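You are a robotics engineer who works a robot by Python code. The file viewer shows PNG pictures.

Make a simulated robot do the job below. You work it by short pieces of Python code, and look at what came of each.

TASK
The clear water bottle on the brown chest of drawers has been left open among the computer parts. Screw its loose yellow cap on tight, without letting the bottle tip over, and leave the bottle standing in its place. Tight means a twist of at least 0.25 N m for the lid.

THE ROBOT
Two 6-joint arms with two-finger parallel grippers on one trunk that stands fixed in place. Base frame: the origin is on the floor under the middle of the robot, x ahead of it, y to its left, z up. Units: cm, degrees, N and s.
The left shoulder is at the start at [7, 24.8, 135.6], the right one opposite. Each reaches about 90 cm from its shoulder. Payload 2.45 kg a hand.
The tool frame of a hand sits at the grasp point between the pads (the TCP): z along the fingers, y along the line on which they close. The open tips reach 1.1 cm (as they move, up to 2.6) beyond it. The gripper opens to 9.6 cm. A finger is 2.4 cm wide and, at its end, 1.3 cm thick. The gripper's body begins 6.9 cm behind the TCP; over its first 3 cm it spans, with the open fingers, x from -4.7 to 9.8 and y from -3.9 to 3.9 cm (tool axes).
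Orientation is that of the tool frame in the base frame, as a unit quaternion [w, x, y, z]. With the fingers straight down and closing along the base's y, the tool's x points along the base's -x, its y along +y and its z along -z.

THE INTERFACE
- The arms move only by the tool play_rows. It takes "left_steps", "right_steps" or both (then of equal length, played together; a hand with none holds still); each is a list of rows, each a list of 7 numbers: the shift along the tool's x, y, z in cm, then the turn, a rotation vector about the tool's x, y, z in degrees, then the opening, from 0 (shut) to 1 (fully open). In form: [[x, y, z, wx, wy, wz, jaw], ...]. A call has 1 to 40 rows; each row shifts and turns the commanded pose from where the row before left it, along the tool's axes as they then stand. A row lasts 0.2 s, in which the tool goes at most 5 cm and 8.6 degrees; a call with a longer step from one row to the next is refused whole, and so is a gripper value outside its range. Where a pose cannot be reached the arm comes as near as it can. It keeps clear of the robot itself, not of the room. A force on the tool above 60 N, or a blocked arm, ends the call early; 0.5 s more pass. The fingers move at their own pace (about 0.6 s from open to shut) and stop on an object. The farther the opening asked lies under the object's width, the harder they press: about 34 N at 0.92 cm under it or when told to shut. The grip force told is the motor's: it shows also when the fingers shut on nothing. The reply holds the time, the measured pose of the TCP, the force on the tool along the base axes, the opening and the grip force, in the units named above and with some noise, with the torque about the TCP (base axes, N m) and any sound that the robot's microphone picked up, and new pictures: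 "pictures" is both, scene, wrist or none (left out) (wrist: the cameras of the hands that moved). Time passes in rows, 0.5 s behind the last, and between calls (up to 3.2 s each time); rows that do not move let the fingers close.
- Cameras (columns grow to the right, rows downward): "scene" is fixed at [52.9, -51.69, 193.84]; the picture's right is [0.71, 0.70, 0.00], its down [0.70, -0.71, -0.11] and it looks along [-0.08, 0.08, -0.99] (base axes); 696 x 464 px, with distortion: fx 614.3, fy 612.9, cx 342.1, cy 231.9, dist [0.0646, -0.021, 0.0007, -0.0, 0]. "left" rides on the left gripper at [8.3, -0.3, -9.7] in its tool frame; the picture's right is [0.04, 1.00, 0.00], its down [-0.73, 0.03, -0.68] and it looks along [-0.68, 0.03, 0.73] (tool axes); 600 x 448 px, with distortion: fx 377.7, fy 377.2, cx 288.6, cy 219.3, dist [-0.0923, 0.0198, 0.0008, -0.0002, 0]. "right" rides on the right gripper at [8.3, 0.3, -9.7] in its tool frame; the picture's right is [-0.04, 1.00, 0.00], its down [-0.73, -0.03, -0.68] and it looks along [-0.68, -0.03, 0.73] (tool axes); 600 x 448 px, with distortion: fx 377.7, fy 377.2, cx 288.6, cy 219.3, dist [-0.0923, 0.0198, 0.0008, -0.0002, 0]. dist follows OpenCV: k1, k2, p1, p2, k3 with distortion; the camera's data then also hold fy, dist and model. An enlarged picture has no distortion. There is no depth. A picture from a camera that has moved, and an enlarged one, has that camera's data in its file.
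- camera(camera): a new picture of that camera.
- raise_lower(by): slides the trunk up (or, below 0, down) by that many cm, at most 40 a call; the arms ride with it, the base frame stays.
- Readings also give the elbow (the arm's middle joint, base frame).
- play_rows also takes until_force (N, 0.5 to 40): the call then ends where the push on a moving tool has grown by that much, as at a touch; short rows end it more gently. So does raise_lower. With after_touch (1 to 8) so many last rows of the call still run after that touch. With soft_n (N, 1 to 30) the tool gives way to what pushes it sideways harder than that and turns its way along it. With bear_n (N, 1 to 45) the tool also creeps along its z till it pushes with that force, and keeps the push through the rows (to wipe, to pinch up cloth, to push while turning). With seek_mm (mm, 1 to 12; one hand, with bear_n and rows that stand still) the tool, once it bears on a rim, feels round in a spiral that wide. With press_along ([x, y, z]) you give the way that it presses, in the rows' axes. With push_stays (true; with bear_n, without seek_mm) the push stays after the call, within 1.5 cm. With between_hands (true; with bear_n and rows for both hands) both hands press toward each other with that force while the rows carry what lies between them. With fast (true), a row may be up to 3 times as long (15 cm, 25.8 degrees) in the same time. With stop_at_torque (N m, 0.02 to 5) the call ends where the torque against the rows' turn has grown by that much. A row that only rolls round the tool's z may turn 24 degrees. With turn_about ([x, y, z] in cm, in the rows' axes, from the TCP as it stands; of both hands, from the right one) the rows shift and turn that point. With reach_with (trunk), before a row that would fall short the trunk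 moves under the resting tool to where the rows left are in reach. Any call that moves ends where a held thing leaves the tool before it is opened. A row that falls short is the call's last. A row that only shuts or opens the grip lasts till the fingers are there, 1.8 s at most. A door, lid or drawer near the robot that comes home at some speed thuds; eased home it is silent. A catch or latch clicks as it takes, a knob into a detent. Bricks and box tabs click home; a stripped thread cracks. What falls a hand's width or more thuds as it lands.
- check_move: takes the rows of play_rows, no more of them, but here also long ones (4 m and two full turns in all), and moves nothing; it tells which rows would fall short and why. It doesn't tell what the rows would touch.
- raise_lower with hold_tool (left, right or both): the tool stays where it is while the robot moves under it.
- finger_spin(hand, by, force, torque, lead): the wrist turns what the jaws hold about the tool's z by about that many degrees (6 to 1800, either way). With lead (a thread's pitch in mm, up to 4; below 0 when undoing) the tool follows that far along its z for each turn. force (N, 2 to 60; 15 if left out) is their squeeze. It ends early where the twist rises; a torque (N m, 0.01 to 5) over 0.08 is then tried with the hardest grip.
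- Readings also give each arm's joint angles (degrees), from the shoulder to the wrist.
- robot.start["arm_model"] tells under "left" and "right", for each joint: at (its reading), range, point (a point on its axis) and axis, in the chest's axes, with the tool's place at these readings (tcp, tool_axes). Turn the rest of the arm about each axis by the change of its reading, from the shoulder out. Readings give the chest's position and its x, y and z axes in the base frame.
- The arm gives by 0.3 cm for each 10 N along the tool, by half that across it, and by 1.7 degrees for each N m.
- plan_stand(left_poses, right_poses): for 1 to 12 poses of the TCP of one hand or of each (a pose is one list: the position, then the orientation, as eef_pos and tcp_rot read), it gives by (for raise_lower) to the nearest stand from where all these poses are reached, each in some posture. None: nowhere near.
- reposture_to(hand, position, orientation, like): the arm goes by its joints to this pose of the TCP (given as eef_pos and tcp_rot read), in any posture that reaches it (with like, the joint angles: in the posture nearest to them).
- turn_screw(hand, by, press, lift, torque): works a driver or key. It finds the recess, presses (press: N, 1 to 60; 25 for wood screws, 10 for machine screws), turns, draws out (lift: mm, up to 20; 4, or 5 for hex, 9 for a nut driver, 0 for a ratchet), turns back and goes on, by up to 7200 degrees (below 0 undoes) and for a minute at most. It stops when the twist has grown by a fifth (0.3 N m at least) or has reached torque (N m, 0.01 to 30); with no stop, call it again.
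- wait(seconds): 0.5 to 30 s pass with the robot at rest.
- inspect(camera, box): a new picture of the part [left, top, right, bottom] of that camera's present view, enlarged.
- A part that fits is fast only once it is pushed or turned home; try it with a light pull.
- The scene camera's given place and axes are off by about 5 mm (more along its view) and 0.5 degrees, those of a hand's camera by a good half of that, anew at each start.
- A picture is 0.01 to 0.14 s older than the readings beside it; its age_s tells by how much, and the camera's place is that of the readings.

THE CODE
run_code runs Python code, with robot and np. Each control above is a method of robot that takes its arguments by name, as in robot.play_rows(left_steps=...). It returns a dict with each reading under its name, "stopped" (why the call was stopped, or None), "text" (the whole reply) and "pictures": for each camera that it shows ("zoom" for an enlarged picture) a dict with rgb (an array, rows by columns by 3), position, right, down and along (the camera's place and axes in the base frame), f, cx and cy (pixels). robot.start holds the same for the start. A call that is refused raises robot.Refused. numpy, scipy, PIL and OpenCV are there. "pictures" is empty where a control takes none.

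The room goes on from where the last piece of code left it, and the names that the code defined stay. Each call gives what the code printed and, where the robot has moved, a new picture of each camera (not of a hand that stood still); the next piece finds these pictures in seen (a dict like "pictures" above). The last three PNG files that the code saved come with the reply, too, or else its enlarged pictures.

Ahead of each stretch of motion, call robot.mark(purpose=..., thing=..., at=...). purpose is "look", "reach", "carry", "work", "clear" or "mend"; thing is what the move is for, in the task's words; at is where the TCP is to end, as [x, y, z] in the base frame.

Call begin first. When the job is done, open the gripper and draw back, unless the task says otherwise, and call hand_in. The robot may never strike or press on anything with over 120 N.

Request:
begin()

```text
The code runs in /workdir/runs/start0.
time_s: 0.0
left_eef_pos: [68.04, 24.71, 114.1]
left_tcp_rot: [0.0, 0.0, 1.0, 0.001]
left_force: [-0.6, 0.0, -0.3]
left_torque: [0.03, 0.0, 0.01]
left_opening: 9.6
left_finger_force: 0.0
left_joint angles: [120.1, 0.1, 0.0, 68.0, 0.0, -51.9, 0.0]
left_elbow: [41.21, 25.06, 151.84]
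right_eef_pos: [40.14, -50.74, 114.26]
right_tcp_rot: [-0.001, 0.0, 1.0, 0.0]
right_force: [-0.5, 0.2, 0.5]
right_torque: [0.02, 0.04, -0.01]
right_opening: 9.59
right_finger_force: 0.1
right_joint angles: [170.6, 79.2, 0.0, 117.0, -84.7, -76.7, 27.3]
right_elbow: [11.28, -61.71, 142.02]
trunk travel left (down, up): [-84.0, 0.0]
chest position: [0.5, -0.19, 135.54]
chest axes: [[1.0, 0.0, -0.0037], [0.0, 1.0, 0.0016], [0.0037, -0.0016, 1.0]]
at 0 s; pictures: scene, right, left
```

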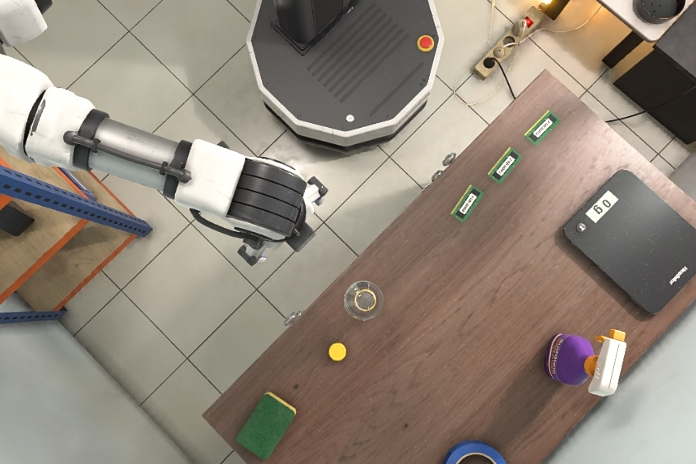

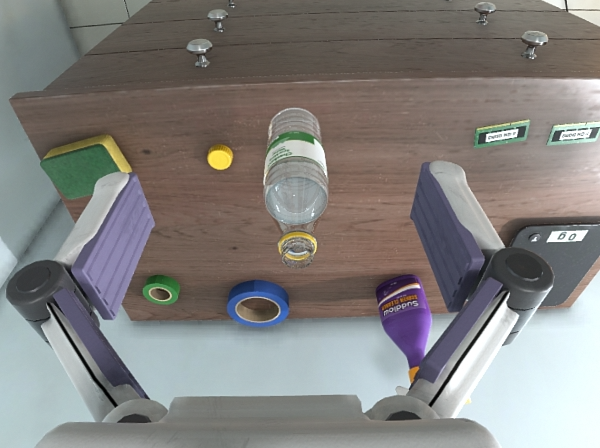

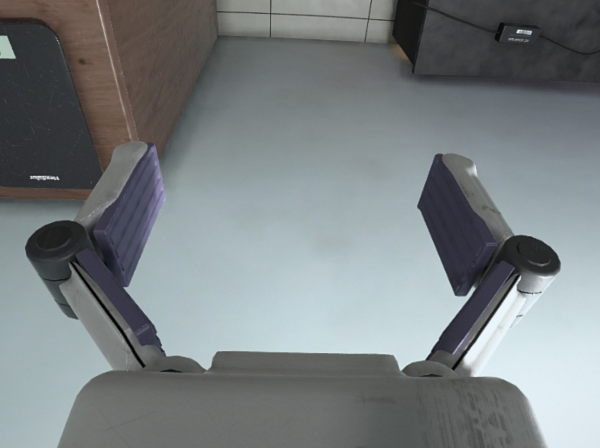

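```python
import json
print(robot.start.keys())
for k,v in robot.start['pictures'].items():
    print(k,{a:(b if a!='rgb' else b.shape) for a,b in v.items()})
print(robot.start['arm_model'])
print(robot.start['text'])
r=robot.inspect(camera='scene',box=[300,260,420,380])
r2=robot.inspect(camera='right',box=[180,90,380,290])
for q in (r,r2):
    print({a:(b if a!='rgb' else b.shape) for a,b in q['pictures']['zoom'].items()})
```

```text
dict_keys(['stopped', 'text', 'time_s', 'left_eef_pos', 'left_tcp_rot', 'left_force', 'left_torque', 'left_opening', 'left_finger_force', 'left_joint angles', 'left_elbow', 'right_eef_pos', 'right_tcp_rot', 'right_force', 'right_torque', 'right_opening', 'right_finger_force', 'right_joint angles', 'right_elbow', 'trunk travel left (down, up)', 'chest position', 'chest axes', 'pictures', 'arm_model'])
scene {'position': array([ 52.9 , -51.69, 193.84]), 'right': array([0.7094, 0.7048, 0.    ]), 'down': array([ 0.7005, -0.7051, -0.11  ]), 'along': array([-0.0775,  0.078 , -0.9939]), 'f': 614.3, 'cx': 342.1, 'cy': 231.9, 'fy': 612.9, 'dist': array([ 0.0646, -0.021 ,  0.0007, -0.    ,  0.    ]), 'model': 'radial', 'age_s': 0.023, 'rgb': (464, 696, 3)}
right {'position': array([ 31.84, -50.65, 124.06]), 'right': array([3.900e-02, 9.992e-01, 7.000e-04]), 'down': array([ 0.7355, -0.0292,  0.677 ]), 'along': array([ 0.6765, -0.0259, -0.7361]), 'f': 377.7, 'cx': 288.6, 'cy': 219.3, 'fy': 377.2, 'dist': array([-0.0923,  0.0198,  0.0008, -0.0002,  0.    ]), 'model': 'radial', 'age_s': 0.045, 'rgb': (448, 600, 3)}
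left {'position': array([ 59.6 ,  24.38, 123.85]), 'right': array([-0.0403,  0.9992,  0.0023]), 'down': array([0.7341, 0.028 , 0.6785]), 'along': array([ 0.6779,  0.0291, -0.7346]), 'f': 377.7, 'cx': 288.6, 'cy': 219.3, 'fy': 377.2, 'dist': array([-0.0923,  0.0198,  0.0008, -0.0002,  0.    ]), 'model': 'radial', 'age_s': 0.017, 'rgb': (448, 600, 3)}
{'left': {'at': [120.06, 0.09, 0.0, 68.01, -0.03, -51.87, -0.04], 'range': [[-66.0, 170.0], [-23.0, 147.0], [0.0, 0.0], [2.0, 144.0], [-164.0, 164.0], [-115.0, 115.0], [-172.0, 172.0]], 'point': [[6.5, 17.81, 0.02], [6.5, 25.04, 0.01], [16.24, 25.07, 5.69], [40.52, 25.12, 16.27], [50.29, 25.13, 12.63], [67.03, 25.12, -0.32], [67.07, 25.11, -5.82]], 'axis': [[0.0, -1.0, 0.0016], [-0.504, 0.0014, 0.8637], [0.0, 0.0, 0.0], [-0.0013, 1.0, -0.0024], [-0.7908, 0.0004, 0.6121], [0.001, -1.0, 0.0019], [-0.0068, 0.0019, 1.0]], 'slides': [False, False, False, False, False, False, False], 'tcp': [67.17, 25.08, -20.98], 'tool_axes': [[-1.0, -0.0002, -0.0068], [-0.0002, 1.0, -0.0019], [0.0068, -0.0019, -1.0]]}, 'right': {'at': [170.6, 79.16, 0.0, 116.98, -84.74, -76.68, 27.28], 'range': [[-66.0, 170.0], [-23.0, 147.0], [0.0, 0.0], [2.0, 144.0], [-164.0, 164.0], [-115.0, 115.0], [-172.0, 172.0]], 'point': [[6.5, -17.37, 0.08], [6.5, -24.61, 0.09], [6.84, -35.67, 2.2], [10.69, -61.5, 6.63], [20.79, -59.78, 4.66], [39.12, -50.36, -0.15], [39.14, -50.38, -5.65]], 'axis': [[0.0, -1.0, 0.0016], [0.9872, -0.0003, -0.1597], [0.0, 0.0, 0.0], [0.1568, 0.1896, 0.9693], [0.8661, 0.4453, -0.2272], [0.4583, -0.8888, 0.0051], [0.0053, -0.003, -1.0]], 'slides': [False, False, False, False, False, False, False], 'tcp': [39.22, -50.42, -20.81], 'tool_axes': [[-1.0, 0.0, -0.0053], [0.0, 1.0, -0.003], [0.0053, -0.003, -1.0]]}}
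time_s: 0.0
left_eef_pos: [68.04, 24.71, 114.1]
left_tcp_rot: [0.0, 0.0, 1.0, 0.001]
left_force: [-0.6, 0.0, -0.3]
left_torque: [0.03, 0.0, 0.01]
left_opening: 9.6
left_finger_force: 0.0
left_joint angles: [120.1, 0.1, 0.0, 68.0, 0.0, -51.9, 0.0]
left_elbow: [41.21, 25.06, 151.84]
right_eef_pos: [40.14, -50.74, 114.26]
right_tcp_rot: [-0.001, 0.0, 1.0, 0.0]
right_force: [-0.5, 0.2, 0.5]
right_torque: [0.02, 0.04, -0.01]
right_opening: 9.59
right_finger_force: 0.1
right_joint angles: [170.6, 79.2, 0.0, 117.0, -84.7, -76.7, 27.3]
right_elbow: [11.28, -61.71, 142.02]
trunk travel left (down, up): [-84.0, 0.0]
chest position: [0.5, -0.19, 135.54]
chest axes: [[1.0, 0.0, -0.0037], [0.0, 1.0, 0.0016], [0.0037, -0.0016, 1.0]]
{'position': array([ 52.9 , -51.69, 193.84]), 'right': array([0.7094, 0.7048, 0.    ]), 'down': array([ 0.7005, -0.7051, -0.11  ]), 'along': array([-0.0775,  0.078 , -0.9939]), 'f': 2358.7, 'cx': 279.3, 'cy': -108.0, 'age_s': 0.023, 'rgb': (460, 696, 3)}
{'position': array([ 31.84, -50.65, 124.06]), 'right': array([3.900e-02, 9.992e-01, 7.000e-04]), 'down': array([ 0.7355, -0.0292,  0.677 ]), 'along': array([ 0.6765, -0.0259, -0.7361]), 'f': 829.1, 'cx': 319.4, 'cy': 289.8, 'age_s': 0.045, 'rgb': (447, 600, 3)}
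at 0 s; pictures: 002_zoom.png, 003_zoom.png
```

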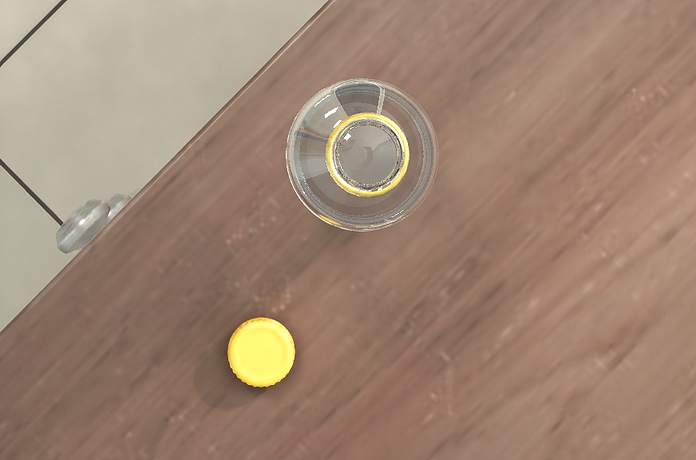

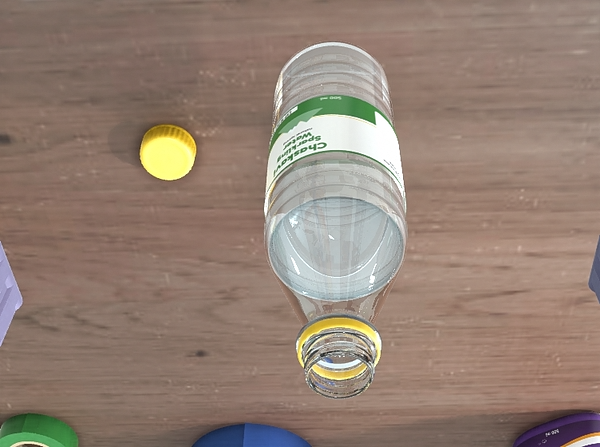

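```python
from PIL import Image
def zoom(cam,box,name=None):
    z=robot.inspect(camera=cam,box=box)['pictures']['zoom']
    if name: Image.fromarray(z['rgb']).save(name)
    return z
def ray(p,u,v):
    if 'dist' in p:
        import cv2
        K=np.array([[p['f'],0,p['cx']],[0,p['fy'],p['cy']],[0,0,1]])
        x,y=cv2.undistortPoints(np.array([[[u,v]]],float),K,p['dist'])[0,0]
    else:
        x=(u-p['cx'])/p['f']; y=(v-p['cy'])/p['f']
    d=p['along']+x*p['right']+y*p['down']
    return np.array(p['position']),d/np.linalg.norm(d)
def proj(p,P):
    d=np.array(P)-p['position']
    x=d@p['right']/(d@p['along']); y=d@p['down']/(d@p['along'])
    if 'dist' in p:
        k1,k2,p1,p2,k3=p['dist']; r2=x*x+y*y
        k=1+k1*r2+k2*r2**2
        x,y=x*k+2*p1*x*y+p2*(r2+2*x*x), y*k+p1*(r2+2*y*y)+2*p2*x*y
        return np.array([p['cx']+p['f']*x,p['cy']+p['fy']*y])
    return np.array([p['cx']+p['f']*x,p['cy']+p['f']*y])
def tri(*rs):
    A=np.zeros((3,3));b=np.zeros(3)
    for o,d in rs:
        M=np.eye(3)-np.outer(d,d);A+=M;b+=M@o
    P=np.linalg.solve(A,b)
    return P,[np.linalg.norm(np.cross(P-o,d)) for o,d in rs]
def atz(r,z):
    o,d=r; return o+d*(z-o[2])/d[2]
zs_b=zoom('scene',[334,274,394,326],'zs_b.png')
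zr_b=zoom('right',[262,215,332,285],'zr_b.png')
zr_c=zoom('right',[190,130,250,185],'zr_c.png')
zs_c=zoom('scene',[307,330,367,372])
for q in (zs_b,zr_b,zr_c,zs_c): print(q['f'],q['cx'],q['cy'],q['rgb'].shape)
```

```text
5431.5 154.4 -372.8 (460, 696, 3)
2400.4 246.1 27.0 (447, 600, 3)
3007.3 851.0 720.5 (447, 600, 3)
6752.7 403.9 -1078.4 (460, 696, 3)
at 0 s; pictures: zs_b.png, zr_b.png, zr_c.png
```

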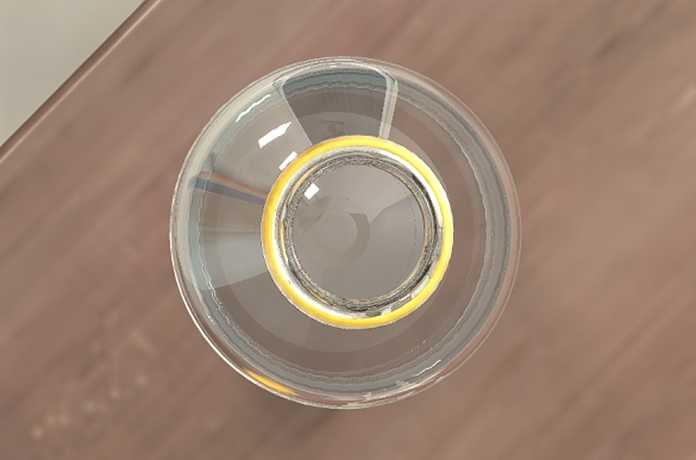

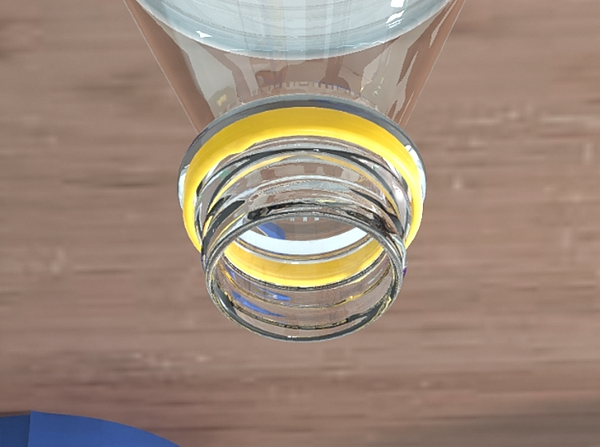

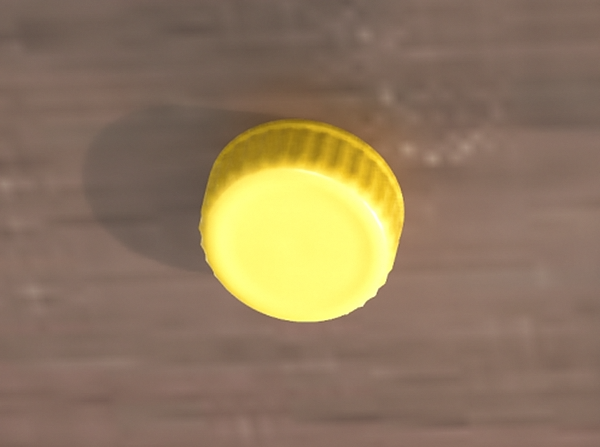

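```python
def ymask(p):
    a=p['rgb'].astype(float)
    return (a[...,0]>150)&(a[...,1]>130)&(a[...,2]<0.7*a[...,1])
m=ymask(zs_c); vv,uu=np.nonzero(m); print(uu.mean(),vv.mean(),uu.min(),uu.max(),vv.min(),vv.max())
Image.fromarray(zs_c['rgb']).save('zs_c.png')
mouth,e=tri(ray(zs_b,361,234),ray(zr_b,303,277)); print('mouth',mouth,e)
for p,w in((zs_b,152),(zr_b,196)): print(w/p['f']*((mouth-p['position'])@p['along']))
ring,e=tri(ray(zs_b,357.5,231),ray(zr_b,302,200)); print('ring',ring,e)
for p,w in((zs_b,192),(zr_b,240)): print(w/p['f']*((ring-p['position'])@p['along']))
cap,e=tri(ray(zs_c,uu.mean(),vv.mean()+4),ray(zr_c,298,244)); print('cap',cap,e)
for p,w in((zs_c,uu.max()-uu.min()),(zr_c,200)): print(w/p['f']*((cap-p['position'])@p['along']))
S=robot.start['pictures']['scene'];R0=robot.start['pictures']['right']
# table corner, ram
print(tri(ray(S,203,415),ray(R0,10,98)))
print(tri(ray(S,467,203),ray(R0,502,134)))
print(tri(ray(S,504,165),ray(R0,575,133)))
for uv in[(203,415),(546,69),(266,425),(570,360),(608,365),(475,460),(630,240),(570,464),(696,315)]:
    print(uv,atz(ray(S,*uv),80))
```

```text
351.462877418491 238.12981187654816 256 448 139 338
mouth [ 55.37269213 -50.08114564 103.32717747] [np.float64(0.7333300177171853), np.float64(0.7333300177171901)]
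2.5156902881081793
2.5448452168394122
ring [ 55.33146924 -50.06095951 101.9972869 ] [np.float64(0.7418175029924821), np.float64(0.7418175029924828)]
3.224606642243577
3.211173394440477
cap [ 58.50961362 -59.61553984  83.70198068] [np.float64(0.870494059675908), np.float64(0.8704940596759114)]
3.082521380351899
3.191017797857251
(array([ 49.03058008, -83.37533316,  83.46101563]), [np.float64(0.92513679330099), np.float64(0.9251367933010165)])
(array([ 56.9416745 , -23.09706846,  81.12455084]), [np.float64(0.4338897780610102), np.float64(0.43388977806101087)])
(array([ 56.84608715, -13.02324149,  81.21388729]), [np.float64(0.3430770762979818), np.float64(0.3430770762979842)])
(203, 415) [ 49.64363523 -83.72976166  80.        ]
(546, 69) [49.50101702  6.71779005 80.        ]
(266, 425) [ 58.90917485 -77.05456946  80.        ]
(570, 360) [ 89.5745107  -30.30884656  80.        ]
(608, 365) [ 94.88775274 -26.18252762  80.        ]
(475, 460) [ 89.42524631 -55.05714048  80.        ]
(630, 240) [82.61168979 -6.51018183 80.        ]
(570, 464) [101.54771426 -43.69464619  80.        ]
(696, 315) [99.8962046  -8.49728832 80.        ]
at 0 s; pictures: zs_c.png
```

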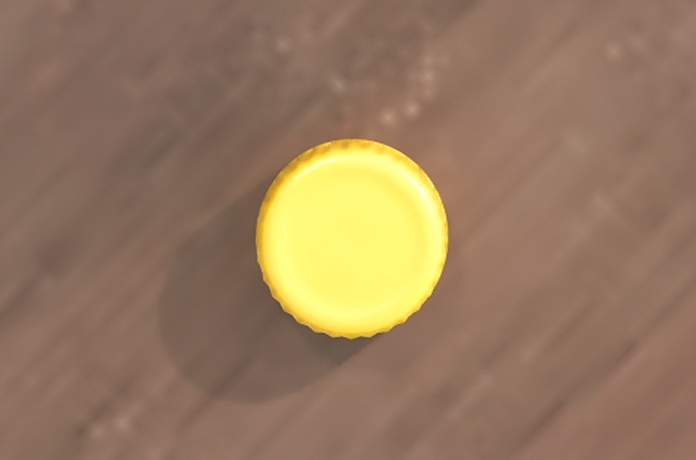

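```python
from scipy.spatial.transform import Rotation as Rot
from scipy.optimize import least_squares
def q2R(q): return Rot.from_quat([q[1],q[2],q[3],q[0]]).as_matrix()
def R2q(R):
    q=Rot.from_matrix(R).as_quat(); return [q[3],q[0],q[1],q[2]]
Rdown=np.diag([-1.,1,-1])
def Ryaw(a): return Rot.from_euler('z',a,degrees=True).as_matrix()@Rdown
AM=robot.start['arm_model']
CH=np.array(robot.start['chest position']);CA=np.array(robot.start['chest axes']).T
def fk(hand,q,dz=0):
    m=AM[hand];R=np.eye(3);t=np.zeros(3);pts=[]
    for i in range(7):
        p=np.array(m['point'][i]);a=np.array(m['axis'][i])
        pts.append(R@p+t)
        if np.linalg.norm(a)>0:
            Ri=Rot.from_rotvec(a/np.linalg.norm(a)*np.radians(q[i]-m['at'][i])).as_matrix()
            t=t+R@(p-Ri@p);R=R@Ri
    w=lambda p:CH+np.array([0,0,dz])+CA@p
    return w(R@np.array(m['tcp'])+t),CA@R@np.array(m['tool_axes']).T,[w(p) for p in pts]
def ik(hand,P,R,dz,q0):
    idx=[0,1,3,4,5,6]
    def f(x):
        q=np.zeros(7);q[idx]=x
        p,r,_=fk(hand,q,dz)
        return np.r_[p-P,30*Rot.from_matrix(r.T@R).as_rotvec()]
    rg=np.array(AM[hand]['range'])[idx]
    s=least_squares(f,np.clip(np.array(q0)[idx],rg[:,0]+.1,rg[:,1]-.1),bounds=(rg[:,0],rg[:,1]))
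    q=np.zeros(7);q[idx]=s.x
    return q,np.linalg.norm(s.fun)
np.set_printoptions(precision=2,suppress=True,linewidth=150)
print(fk('right',AM['right']['at'])[:2])
for dz in (0,-5,-10,-15,-20):
    for P,y in(([58.5,-61,110],90),([58.5,-60,84.8],107),([55.4,-50.4,106],180)):
        q,e=ik('right',np.array(P),Ryaw(y),dz,[130,40,0,70,-50,-70,-60])
        pts=fk('right',q,dz)[2]
        print(dz,P,q,round(e,2),'elbow',pts[3],'wrist',pts[5])
# can the left hand hold the bottle where it stands?
for ang in (-57,-75,-90):
    z=np.array([np.cos(np.radians(ang)),np.sin(np.radians(ang)),0]);x=np.array([0,0,1.]);R=np.c_[x,np.cross(z,x),z]
    print(ang,robot.plan_stand(left_poses=[[55.4,-50.3,92]+R2q(R)])['text'])
print(robot.plan_stand(right_poses=[[58.5,-60,84.8]+R2q(Ryaw(107)),[55.4,-50.4,106]+R2q(Ryaw(180))])['text'])
zoom('scene',[170,120,350,290],'hand.png');
```

```text
(array([ 39.64, -50.58, 114.5 ]), array([[-1., -0.,  0.],
       [ 0.,  1., -0.],
       [-0., -0., -1.]]))
0 [58.5, -61, 110] [ 117.15   39.7     0.     58.05  -20.77  -55.3  -114.28] 0.0 elbow [ 34.14 -48.8  146.  ] wrist [ 58.51 -61.   130.66]
0 [58.5, -60, 84.8] [  65.14   30.65    0.     10.4    14.53  -58.44 -142.93] 0.26 elbow [ 35.02 -43.95 119.16] wrist [ 58.27 -59.84 105.56]
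0 [55.4, -50.4, 106] [ 125.67   35.98    0.     90.81  -43.18  -33.24 -172.  ] 2.73 elbow [ 33.51 -46.87 150.78] wrist [ 53.43 -48.44 126.71]
-5 [58.5, -61, 110] [ 123.2    39.99    0.     58.83  -23.96  -60.07 -112.56] 0.0 elbow [ 32.78 -48.94 143.73] wrist [ 58.51 -61.   130.66]
-5 [58.5, -60, 84.8] [  83.35   33.06    0.     36.17    4.85  -48.35 -143.11] 0.0 elbow [ 37.92 -45.3  123.84] wrist [ 58.51 -60.   105.46]
-5 [55.4, -50.4, 106] [ 132.51   36.97    0.     92.14  -43.72  -39.09 -172.  ] 2.65 elbow [ 31.22 -47.4  148.57] wrist [ 53.46 -48.56 126.6 ]
-10 [58.5, -61, 110] [ 128.19   39.68    0.     57.99  -25.71  -65.53 -111.83] 0.0 elbow [ 31.64 -48.79 141.01] wrist [ 58.51 -61.   130.66]
-10 [58.5, -60, 84.8] [  94.03   35.16    0.     46.82   -3.2   -46.52 -139.89] 0.0 elbow [ 37.86 -46.44 124.63] wrist [ 58.51 -60.   105.46]
-10 [55.4, -50.4, 106] [ 138.92   37.33    0.     92.82  -43.62  -44.88 -172.  ] 2.8 elbow [ 28.97 -47.58 146.05] wrist [ 53.34 -48.53 126.46]
-15 [58.5, -61, 110] [ 132.01   38.79    0.     55.43  -26.23  -71.58 -112.  ] 0.0 elbow [ 30.84 -48.34 137.86] wrist [ 58.51 -61.   130.66]
-15 [58.5, -60, 84.8] [ 102.97   36.94    0.     53.52  -10.56  -47.4  -136.04] 0.0 elbow [ 36.96 -47.38 124.28] wrist [ 58.51 -60.   105.46]
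-15 [55.4, -50.4, 106] [ 144.78   37.03    0.     92.83  -42.89  -50.45 -172.  ] 3.19 elbow [ 26.83 -47.42 143.28] wrist [ 53.07 -48.37 126.28]
-20 [58.5, -61, 110] [ 134.46   37.41    0.     50.93  -25.76  -78.26 -113.02] 0.0 elbow [ 30.47 -47.62 134.26] wrist [ 58.51 -61.   130.66]
-20 [58.5, -60, 84.8] [ 110.87   38.32    0.     57.83  -16.76  -50.05 -132.51] 0.0 elbow [ 35.65 -48.1  123.17] wrist [ 58.51 -60.   105.46]
-20 [55.4, -50.4, 106] [ 149.99   36.11    0.     92.17  -41.62  -55.76 -172.  ] 3.81 elbow [ 24.87 -46.94 140.3 ] wrist [ 52.68 -48.08 126.03]
-57 by: None
-75 by: None
-90 by: None
by: -20.0
at 0 s; pictures: scene, hand.png
```

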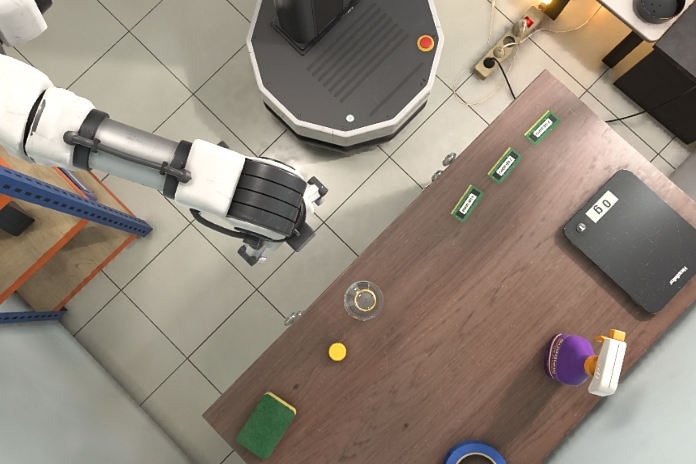

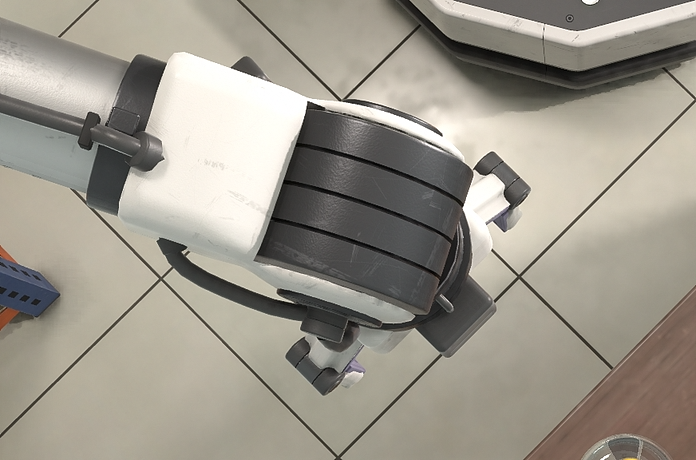

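```python
import cv2
def campose(n=6,cam='right'):
    ps=[robot.camera(camera=cam)['pictures'][cam] for i in range(n)]
    pos=np.array([p['position'] for p in ps])
    Rs=Rot.from_matrix([np.c_[p['right'],p['down'],p['along']] for p in ps])
    return pos,Rs,ps
pos,Rs,ps=campose(3)
print(pos,Rs.as_euler('xyz',degrees=True))
r=robot.camera(camera='right');print(r['text'])
V0={'full':ps[0]}
V0['t1']=zoom('right',[120,60,360,240])
V0['t2']=zoom('right',[280,60,520,240])
V0['label']=zoom('right',[235,100,355,200],'v0_label.png')
V0['fl']=zoom('right',[60,155,180,255],'v0_fl.png')
V0['fr']=zoom('right',[390,145,510,245],'v0_fr.png')
V0['mouth']=zr_b;V0['cap']=zr_c
```

```text
[[ 31.84 -50.65 124.06]
 [ 31.84 -50.65 124.06]
 [ 31.84 -50.65 124.06]] [[137.39  -0.04  87.76]
 [137.39  -0.04  87.76]
 [137.39  -0.04  87.76]]
taken
at 0 s; pictures: v0_label.png, v0_fl.png, v0_fr.png
```

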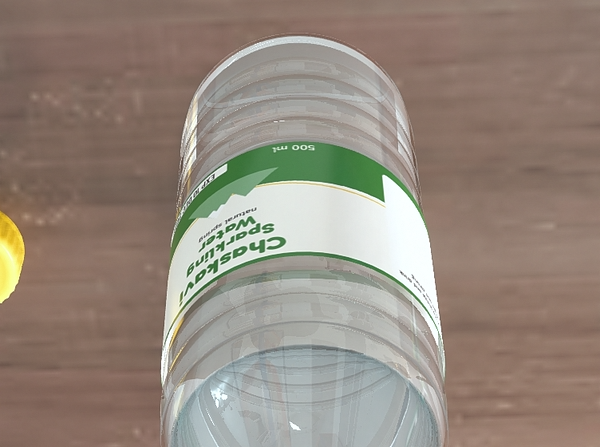

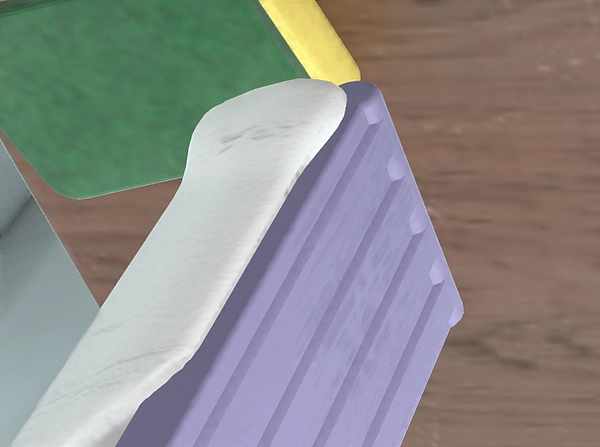

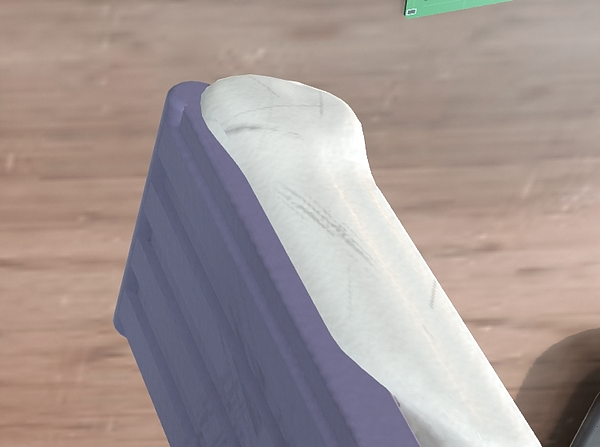

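```python
def pose(r): return np.array(r['right_eef_pos']),q2R(r['right_tcp_rot'])
V0['r']=robot.start
P0,Rt0=pose(robot.start)
def toolray(p,u,v,r):
    P,R=pose(r);o,d=ray(p,u,v);return R.T@(o-P),R.T@d
for nm,uv,y in(('fl',(378,88),-4.8),('fl',(464,318),-4.8),('fr',(168,90),4.8),('fr',(114,326),4.8)):
    o,d=toolray(V0[nm],*uv,robot.start);print(o,o+d*(y-o[1])/d[1])
def mkrows(P,R,wps):
    rows=[]
    for p,r,j in wps:
        rows.append([*(R.T@(p-P)),*np.degrees(Rot.from_matrix(R.T@r).as_rotvec()),j]);P,R=p,r
    return [[round(float(x),4) for x in w] for w in rows]
def ease(n):
    t=np.arange(1,n+1)/n;return t*t*(3-2*t)
def line(P,R,P1,R1,n,j0,j1,via=None):
    rv=Rot.from_matrix(R.T@R1).as_rotvec();P1=np.array(P1,float);w=[]
    for s in ease(n):
        p=P+(P1-P)*s if via is None else (1-s)**2*P+2*s*(1-s)*np.array(via)+s*s*P1
        w.append((p,R@Rot.from_rotvec(rv*s).as_matrix(),j0+(j1-j0)*s))
    return mkrows(P,R,w)
print('cap by hand cam',[atz(ray(zr_c,298,244),z) for z in (82.5,83.5)],'mouth',atz(ray(zr_b,303,277),103.3))
rows=line(P0,Rt0,[59.4,-63.2,109.5],Ryaw(108),20,1,0.55,via=[47,-61,113])
print(robot.check_move(right_steps=rows)['text'])
```

```text
[ 8.32  0.09 -9.78] [ 1.86 -4.8  -0.53]
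[ 8.32  0.09 -9.78] [-0.31 -4.8  -0.58]
[ 8.32  0.09 -9.78] [0.16 4.8  1.93]
[ 8.32  0.09 -9.78] [-2.52  4.8   1.84]
cap by hand cam [array([ 59.08, -60.75,  82.5 ]), array([ 58.42, -60.51,  83.5 ])] mouth [ 55.36 -50.81 103.3 ]
every row is in reach
at 0 s; pictures: scene
```

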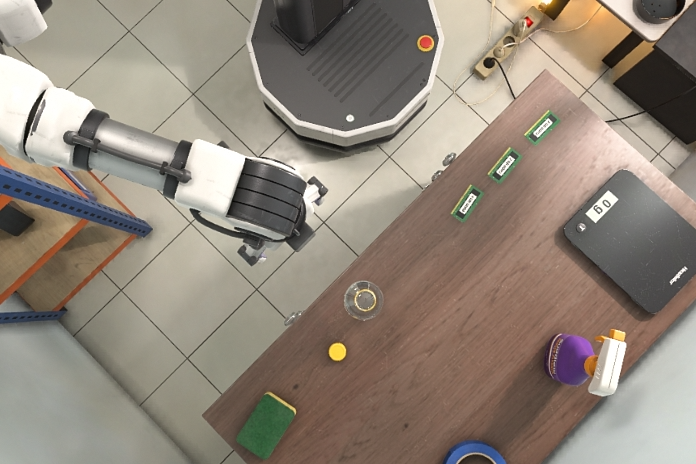

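```python
robot.mark(purpose='reach',thing='yellow cap',at=[58.0,-59.8,85.3])
rows=line(P0,Rt0,[58.9,-62.6,110.5],Ryaw(108),20,1,0.55,via=[47,-60,113.5])
r=robot.play_rows(right_steps=rows,pictures='wrist');print(r['text'])
V1={'r':r,'full':r['pictures']['right']}
print({a:b for a,b in V1['full'].items() if a!='rgb'})
```

```text
time_s: 5.1
left_eef_pos: [68.05, 24.75, 114.13]
left_tcp_rot: [-0.001, 0.0, 1.0, 0.001]
left_force: [0.8, 0.3, 0.2]
left_torque: [-0.01, -0.01, 0.0]
left_opening: 9.6
left_finger_force: 0.0
left_joint angles: [120.3, 0.1, 0.0, 68.3, -0.1, -51.8, 0.0]
left_elbow: [40.97, 25.07, 151.67]
right_eef_pos: [58.5, -62.69, 110.69]
right_tcp_rot: [0.001, 0.807, -0.591, -0.001]
right_force: [-0.9, 0.1, -0.2]
right_torque: [0.01, 0.06, -0.03]
right_opening: 5.36
right_finger_force: 0.0
right_joint angles: [118.4, 41.2, 0.0, 57.2, -22.0, -56.7, -132.9]
right_elbow: [33.47, -49.66, 146.09]
right joints allow a turn about the tool's z of: [300.0, -30.0]
trunk travel left (down, up): [-84.0, 0.0]
chest position: [0.6, -0.19, 135.43]
chest axes: [[1.0, 0.0, -0.0046], [0.0, 1.0, 0.0015], [0.0046, -0.0015, 1.0]]
{'position': array([ 60.6 , -70.73, 120.49]), 'right': array([-0.96, -0.27,  0.  ]), 'down': array([-0.19,  0.71,  0.68]), 'along': array([-0.18,  0.65, -0.74]), 'f': 377.7, 'cx': 288.6, 'cy': 219.3, 'fy': 377.2, 'dist': array([-0.09,  0.02,  0.  , -0.  ,  0.  ]), 'model': 'radial', 'age_s': 0.021}
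at 5 s; pictures: scene, right
```

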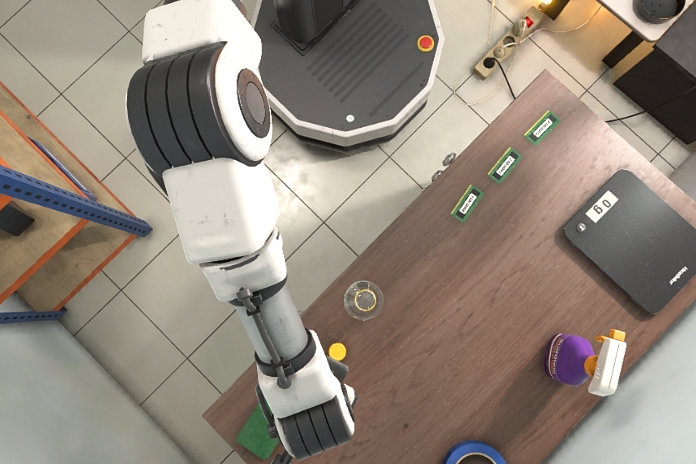

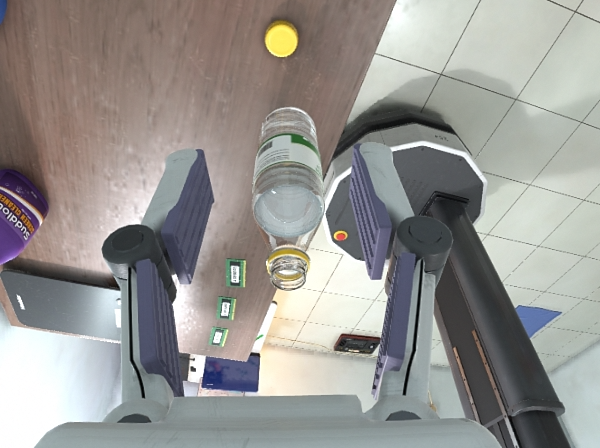

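```python
V1['label']=zoom('right',[228,100,348,200])
V1['t1']=zoom('right',[160,0,400,180])
V1['fl']=zoom('right',[140,135,250,220]);V1['fr']=zoom('right',[310,130,420,215])
V1['mouth']=zoom('right',[255,240,322,300],'a.png')
V1['cap']=zoom('right',[250,12,312,66],'b.png')
Image.fromarray(np.hstack([V1['fl']['rgb'],V1['fr']['rgb']])).save('c.png')
for k in('mouth','cap'): print({a:b for a,b in V1[k].items() if a!='rgb'})
```

```text
{'position': array([ 60.6 , -70.73, 120.49]), 'right': array([-0.96, -0.27,  0.  ]), 'down': array([-0.19,  0.71,  0.68]), 'along': array([-0.18,  0.65, -0.74]), 'f': 2794.4, 'cx': 300.5, 'cy': -153.5, 'age_s': 0.021}
{'position': array([ 60.6 , -70.73, 120.49]), 'right': array([-0.96, -0.27,  0.  ]), 'down': array([-0.19,  0.71,  0.68]), 'along': array([-0.18,  0.65, -0.74]), 'f': 2917.4, 'cx': 360.3, 'cy': 1652.2, 'age_s': 0.021}
at 5 s; pictures: a.png, b.png, c.png
```

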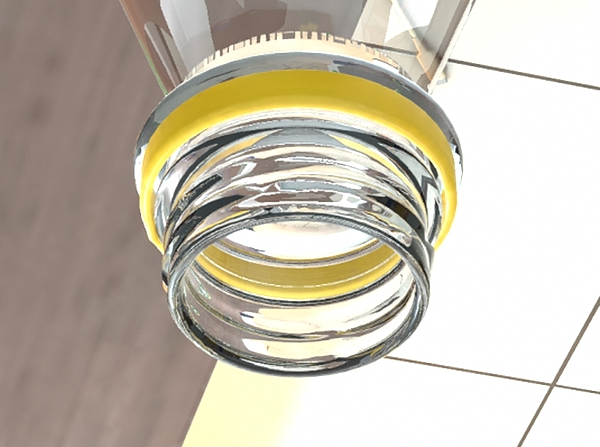

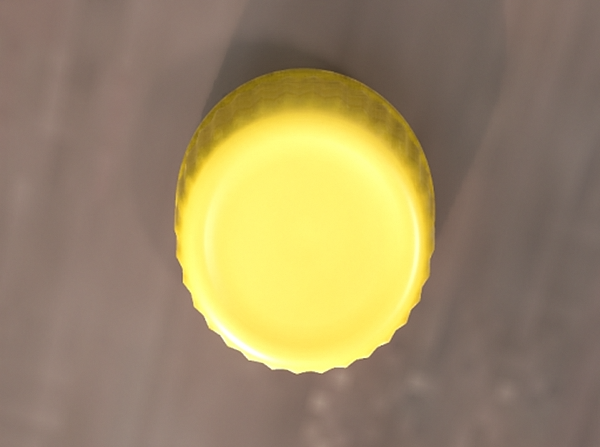

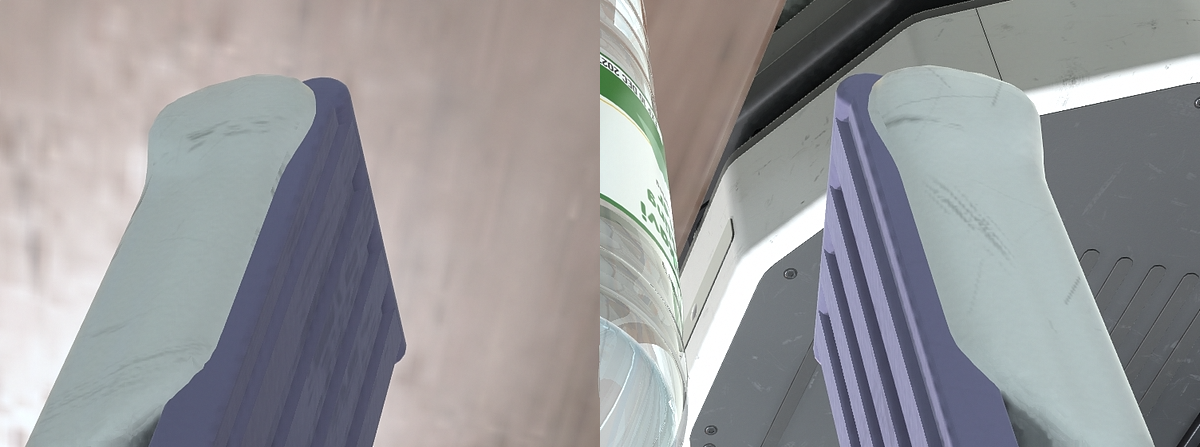

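```python
for V in (V0,V1):
    P,R=pose(V['r']);p=V['full']
    print(R.T@(p['position']-P),Rot.from_matrix(R.T@np.c_[p['right'],p['down'],p['along']]).as_euler('xyz',degrees=True))
    print(' fk',fk('right',V['r']['right_joint angles'])[0],P)
print(fk('left',robot.start['left_joint angles'])[0])
P,R=np.array(robot.start['left_eef_pos']),q2R(robot.start['left_tcp_rot']);print(R.T@(robot.start['pictures']['left']['position']-P))
def adj(p,x):
    C=np.c_[p['right'],p['down'],p['along']];q=dict(p)
    q['position']=p['position']+C@x[:3];C2=C@Rot.from_rotvec(np.radians(x[3:6])).as_matrix()
    q['right'],q['down'],q['along']=C2.T;return q
def circres(p,pts,c,rad):
    return [np.linalg.norm(atz(ray(p,*uv),c[2])[:2]-c[:2])-rad for uv in pts]
def capoutline(p):
    a=p['rgb'].astype(float)
    m=(((a[...,0]+a[...,1])/2-a[...,2])>62).astype(np.uint8)
    cs,_=cv2.findContours(m,cv2.RETR_EXTERNAL,cv2.CHAIN_APPROX_NONE)
    return max(cs,key=cv2.contourArea)[:,0,:].astype(float)
def cylres(p,pts,c,z0,z1,rad):
    out=[]
    for uv in pts:
        rr=ray(p,*uv);a=atz(rr,z0)[:2]-c;b=atz(rr,z1)[:2]-c
        t=np.clip(-a@(b-a)/((b-a)@(b-a)),0,1);out.append(np.linalg.norm(a+t*(b-a))-rad)
    return out
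V0['mpts']=[(206,275),(303,343),(402,277),(303,210),(230,319),(375,322),(240,227),(368,228)]
V1['mpts']=[(167,296),(298,377),(430,294),(298,215),(205,353),(390,353),(215,233),(380,232)]
for V in (V0,V1): V['cpts']=capoutline(V['cap'])[::15]
V0['fc']=[('fl',(378,88),-1,1),('fl',(464,318),-1,-1),('fr',(168,90),1,1),('fr',(114,326),1,-1)]
V1['fc']=[('fl',(347,86),-1,1),('fl',(406,352),-1,-1),('fr',(238,84),1,1),('fr',(214,356),1,-1)]
Vs=[V0,V1]
def res(x):
    out=list(x[:3]/0.35)+list(x[3:6]/0.3)
    for i,V in enumerate(Vs):
        if 'mpts' in V: out+=list(np.array(circres(adj(V['mouth'],x),V['mpts'],x[6:9],x[9]))/0.03)
        if 'cpts' in V: out+=list(np.array(cylres(adj(V['cap'],x),V['cpts'],x[10:12],x[12],x[13],x[14]))/0.06)
        for nm,uv,sy,sx in V.get('fc',[]):
            o,d=toolray(adj(V[nm],x),*uv,V['r']);Q=np.array([sx*x[15],sy*V['r']['right_opening']/2,x[16+min(i,1)]])
            out+=list(np.cross(Q-o,d)/0.08)
    return np.array(out)
x0=np.r_[np.zeros(6),55,-50.3,103.5,1.27,58,-60,82.5,84,1.55,1.2,0.9,2.0]
s=least_squares(res,x0);X=s.x;print(X,s.cost);print(np.sqrt(np.diag(np.linalg.inv(s.jac.T@s.jac))))
```

```text
[ 8.32  0.09 -9.78] [-42.72   0.04  92.24]
 fk [ 39.62 -50.55 114.49] [ 40.14 -50.74 114.26]
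[ 8.29  0.45 -9.8 ] [-42.61  -0.06  92.13]
 fk [ 57.93 -62.42 111.05] [ 58.5  -62.69 110.69]
[ 67.6   24.92 114.4 ]
[ 8.44 -0.31 -9.75]
[  0.39  -0.05  -0.02   0.19  -0.15   0.07  54.68 -50.49 103.73   1.24  57.97 -60.16  82.56  83.68   1.54   1.21   0.53   1.84] 25.0480613657112
[0.05 0.24 0.26 0.26 0.09 0.12 0.02 0.02 0.38 0.01 0.03 0.05 0.5  0.51 0.02 0.04 0.36 0.37]
at 5 s; pictures: none, as the robot has not moved
```

```python
robot.mark(purpose='reach',thing='yellow cap',at=[58.0,-60.2,85.0])
r=robot.raise_lower(by=-16);print(r['text'])
def zoomat(full,P,half,name=None,x=None):
    u,v=proj(adj(full,X),P)
    b=[max(0,u-half*4/3),max(0,v-half),min(600,u+half*4/3),min(448,v+half)]
    return zoom('right',[int(round(a)) for a in b],name)
V2={'r':r,'full':robot.camera(camera='right')['pictures']['right']}
V2['cap']=zoomat(V2['full'],[X[10],X[11],83.1],42,'b.png')
```

```text
time_s: 7.6
left_eef_pos: [67.95, 24.74, 98.23]
left_tcp_rot: [-0.001, 0.0, 1.0, 0.001]
left_force: [0.1, -0.5, -0.4]
left_torque: [0.01, 0.01, 0.01]
left_opening: 9.6
left_finger_force: 0.0
left_joint angles: [120.1, 0.0, 0.0, 68.1, -0.1, -51.8, 0.0]
left_elbow: [41.23, 24.92, 136.03]
right_eef_pos: [58.4, -62.64, 94.85]
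right_tcp_rot: [0.001, 0.807, -0.591, -0.001]
right_force: [0.2, 0.2, -0.4]
right_torque: [-0.01, 0.0, -0.02]
right_opening: 5.36
right_finger_force: 0.0
right_joint angles: [118.1, 41.1, 0.0, 56.8, -21.7, -56.9, -133.1]
right_elbow: [33.56, -49.74, 130.16]
trunk travel left (down, up): [-68.0, 16.0]
chest position: [0.56, -0.26, 119.64]
chest axes: [[1.0, 0.0, -0.0043], [0.0, 1.0, 0.0015], [0.0043, -0.0015, 1.0]]
at 8 s; pictures: scene, right, left, b.png
```

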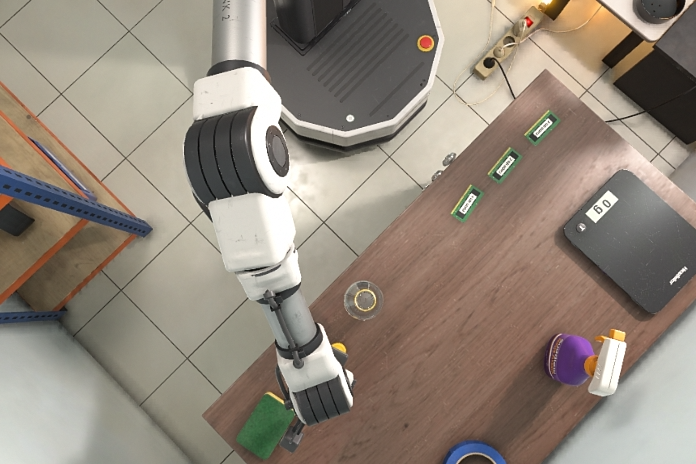

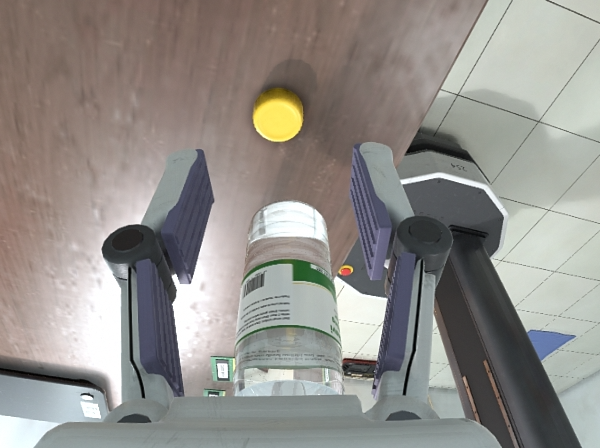

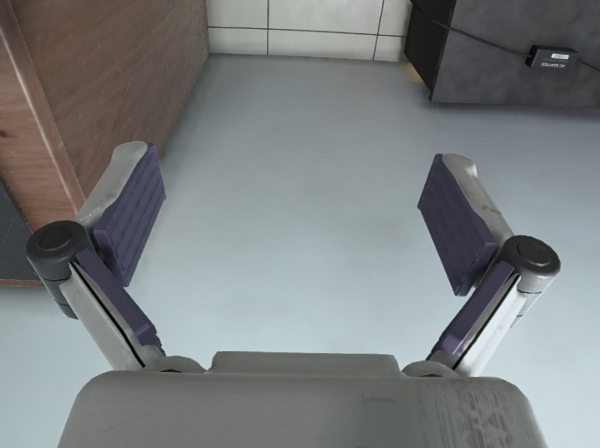

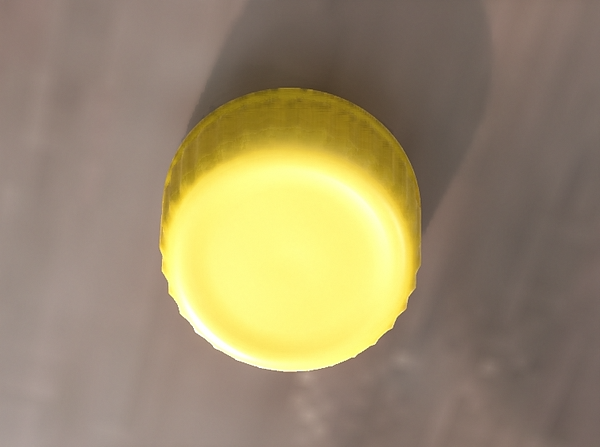

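```python
def capoutline(p):
    a=p['rgb'].astype(float)
    m=((((a[...,0]+a[...,1])/2-a[...,2])>55)|(a[...,1]>235)).astype(np.uint8)
    cs,_=cv2.findContours(m,cv2.RETR_EXTERNAL,cv2.CHAIN_APPROX_NONE)
    return max(cs,key=cv2.contourArea)[:,0,:].astype(float)
Vs=[V0,V1,V2]
for V in Vs:
    V['cpts']=capoutline(V['cap'])[::15]
    P,R=pose(V['r']);p=V['full']
    print(p['position'],R.T@(p['position']-P),Rot.from_matrix(R.T@np.c_[p['right'],p['down'],p['along']]).as_euler('xyz',degrees=True))
def res(x):
    out=list(x[:3]/0.35)+list(x[3:6]/0.3)+[(x[16]-0.9)/0.2]
    for i,V in enumerate(Vs):
        e=x[18+6*i:24+6*i];out+=list(e/0.05);xe=x[:6]+e
        if 'mpts' in V: out+=list(np.array(circres(adj(V['mouth'],xe),V['mpts'],x[6:9],x[9]))/0.02)
        if 'cpts' in V: out+=list(np.array(cylres(adj(V['cap'],xe),V['cpts'],x[10:12],x[12],x[13],x[14]))/0.03)
        for nm,uv,sy,sx in V.get('fc',[]):
            o,d=toolray(adj(V[nm],xe),*uv,V['r']);Q=np.array([sx*x[15],sy*V['r']['right_opening']/2,x[16+min(i,1)]])
            out+=list(np.cross(Q-o,d)/0.15)
    return np.array(out)
s=least_squares(res,np.r_[X[:18],np.zeros(18)]);X=s.x;print(X[:18],X[18:],s.cost);print(np.sqrt(np.diag(np.linalg.inv(s.jac.T@s.jac)))[:18])
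```

```text
[ 31.84 -50.65 124.06] [ 8.32  0.09 -9.78] [-42.72   0.04  92.24]
[ 60.6  -70.73 120.49] [ 8.29  0.45 -9.8 ] [-42.61  -0.06  92.13]
[ 60.67 -70.65 104.65] [ 8.32  0.28 -9.8 ] [-42.73  -0.07  92.18]
[  0.38  -0.21   0.11   0.2   -0.04  -0.11  54.65 -50.37 103.47   1.24  58.02 -60.07  82.21  83.33   1.55   1.21   0.83   2.  ] [ 0.05 -0.02  0.02  0.02  0.01  0.   -0.06  0.04  0.01 -0.03 -0.02 -0.01  0.01 -0.03 -0.03  0.01  0.01  0.  ] 28.972395961028205
[0.08 0.14 0.18 0.14 0.14 0.17 0.05 0.04 0.2  0.01 0.05 0.06 0.23 0.23 0.01 0.07 0.18 0.25]
at 8 s; pictures: none, as the robot has not moved
```

```python
Pc=np.array([58.47,-62.65,94.85]);Rc=pose(V2['r'])[1]
Rg=Ryaw(107.6)
print(np.degrees(Rot.from_matrix(Rc.T@Rg).as_rotvec()))
Pg=np.array([58.02,-60.07,85.0])
robot.mark(purpose='reach',thing='yellow cap',at=list(Pg))
rows=line(Pc,Rc,Pg,Rg,9,0.55,0.48,via=[58.05,-60.2,90.5])
r=robot.play_rows(right_steps=rows,pictures='wrist')
def show(r):
    print(r['stopped']);print('\n'.join(l for l in r['text'].split('\n') if not l.startswith(('left','chest axes'))))
show(r)
V3={'r':r,'full':r['pictures']['right']}
V3['cap']=zoom('right',[185,110,375,250],'b.png')
```

```text
[ 0.16  0.02 -0.03]
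None
time_s: 10.5
right_eef_pos: [57.99, -60.21, 84.89]
right_tcp_rot: [-0.002, 0.808, -0.59, 0.003]
right_force: [0.3, 0.3, 0.6]
right_torque: [-0.03, 0.0, -0.03]
right_opening: 4.76
right_finger_force: 0.1
right_joint angles: [107.3, 38.6, 0.0, 58.9, -14.6, -45.2, -134.8]
right_elbow: [35.91, -48.16, 125.4]
right joints allow a turn about the tool's z of: [300.0, -30.0]
trunk travel left (down, up): [-68.0, 16.0]
chest position: [0.6, -0.25, 119.64]
at 11 s; pictures: scene, right, b.png
```

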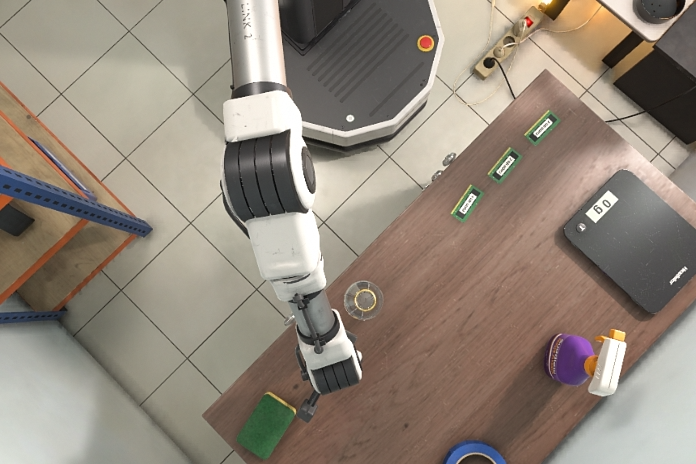

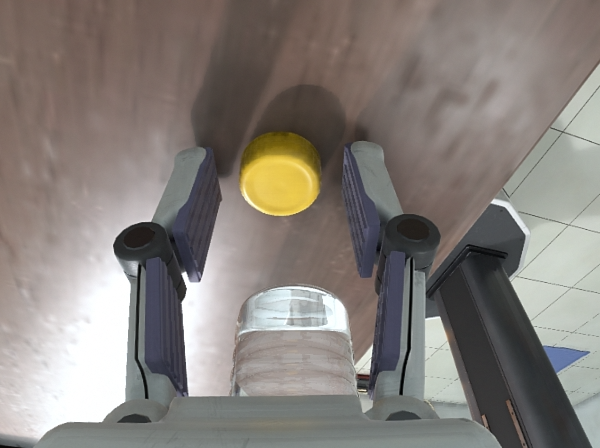

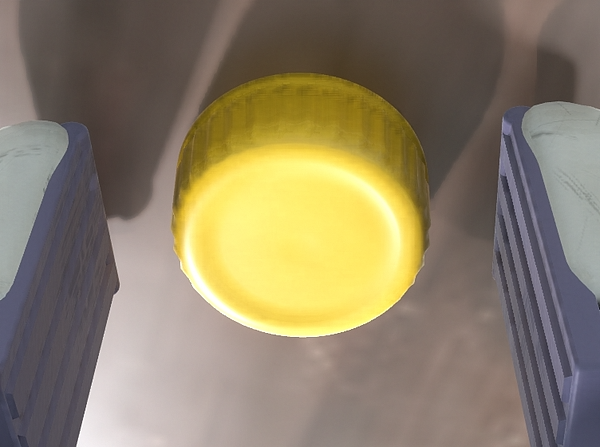

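```python
def capintool(V,pts=None):
    p=adj(V['cap'],X);pts=capoutline(V['cap'])[::12] if pts is None else pts
    s=least_squares(lambda y:cylres(p,pts,y[:2],y[2],y[3],1.55),[58,-60,82.2,83.3],loss='soft_l1',f_scale=0.02)
    return s.x,np.std(s.fun)
y,e=capintool(V3);print(y,e)
P,R=pose(V3['r']);print(R.T@(y[:3]-P),R.T@(V3['full']['position']-P))
p=adj(V3['cap'],X)
def fres(y):
    out=[]
    for uv,sy,sx in(((86,128),-1,1),((120,287),-1,-1),((505,112),1,1),((492,274),1,-1)):
        o,d=toolray(p,*uv,V3['r']);out+=list(np.cross(y[:3]+[sx*y[3],sy*2.38,0]-o,d))
    return out
print(least_squares(fres,[0,0,2,1.2]).x)
print(R[:,2])
```

```text
[ 57.91 -59.73  81.63  83.03] 0.024526033486731595
[-0.49 -0.05  3.26] [ 8.25  0.24 -9.88]
[ 0.01 -0.02  1.94  1.18]
[ 0.01 -0.   -1.  ]
at 11 s; pictures: none, as the robot has not moved
```

```python
def capoutline(p):
    a=cv2.GaussianBlur(p['rgb'],(0,0),1).astype(float)
    sc=(a[...,1]-a[...,2])/(a[...,1]+10)
    m=((sc>0.36)|((a[...,1]>225)&(sc>0.0))).astype(np.uint8)
    cs,_=cv2.findContours(m,cv2.RETR_EXTERNAL,cv2.CHAIN_APPROX_NONE)
    return max(cs,key=cv2.contourArea)[:,0,:].astype(float)
Vs=[V0,V1,V2,V3];ims=[]
V3['fc']=[('cap',(86,128),-1,1),('cap',(120,287),-1,-1),('cap',(505,112),1,1),('cap',(492,274),1,-1)]
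for V in Vs: V['cpts']=capoutline(V['cap'])[::12]
s=least_squares(res,np.r_[X[:18],np.zeros(24)],loss='soft_l1');X=s.x;print(X[:18],X[18:],s.cost)
for i,V in enumerate(Vs):
    im=V['cap']['rgb'].copy();p=adj(V['cap'],X[:6]+X[18+6*i:24+6*i])
    for uv in V['cpts']: cv2.circle(im,tuple(int(a) for a in uv),2,(255,0,0),-1)
    for z in X[12:14]:
        for t in np.linspace(0,6.28,90):
            cv2.circle(im,tuple(int(a) for a in proj(p,[X[10]+X[14]*np.cos(t),X[11]+X[14]*np.sin(t),z])),1,(0,0,255),-1)
    ims.append(im)
Image.fromarray(np.vstack([np.hstack(ims[:2]),np.hstack(ims[2:])])).save('a.png')
print(R.T@(X[10:13]-P))
```

```text
[  0.39  -0.22   0.14   0.18  -0.07  -0.04  54.66 -50.39 103.48   1.24  58.   -60.07  82.21  83.39   1.54   1.2    0.83   1.99] [ 0.05 -0.02  0.01  0.02  0.   -0.   -0.05  0.04  0.02 -0.03 -0.01 -0.    0.03 -0.01 -0.03  0.01  0.01  0.   -0.02 -0.01  0.    0.01 -0.   -0.  ] 45.627359145474365
[-0.13 -0.03  2.68]
at 11 s; pictures: a.png
```

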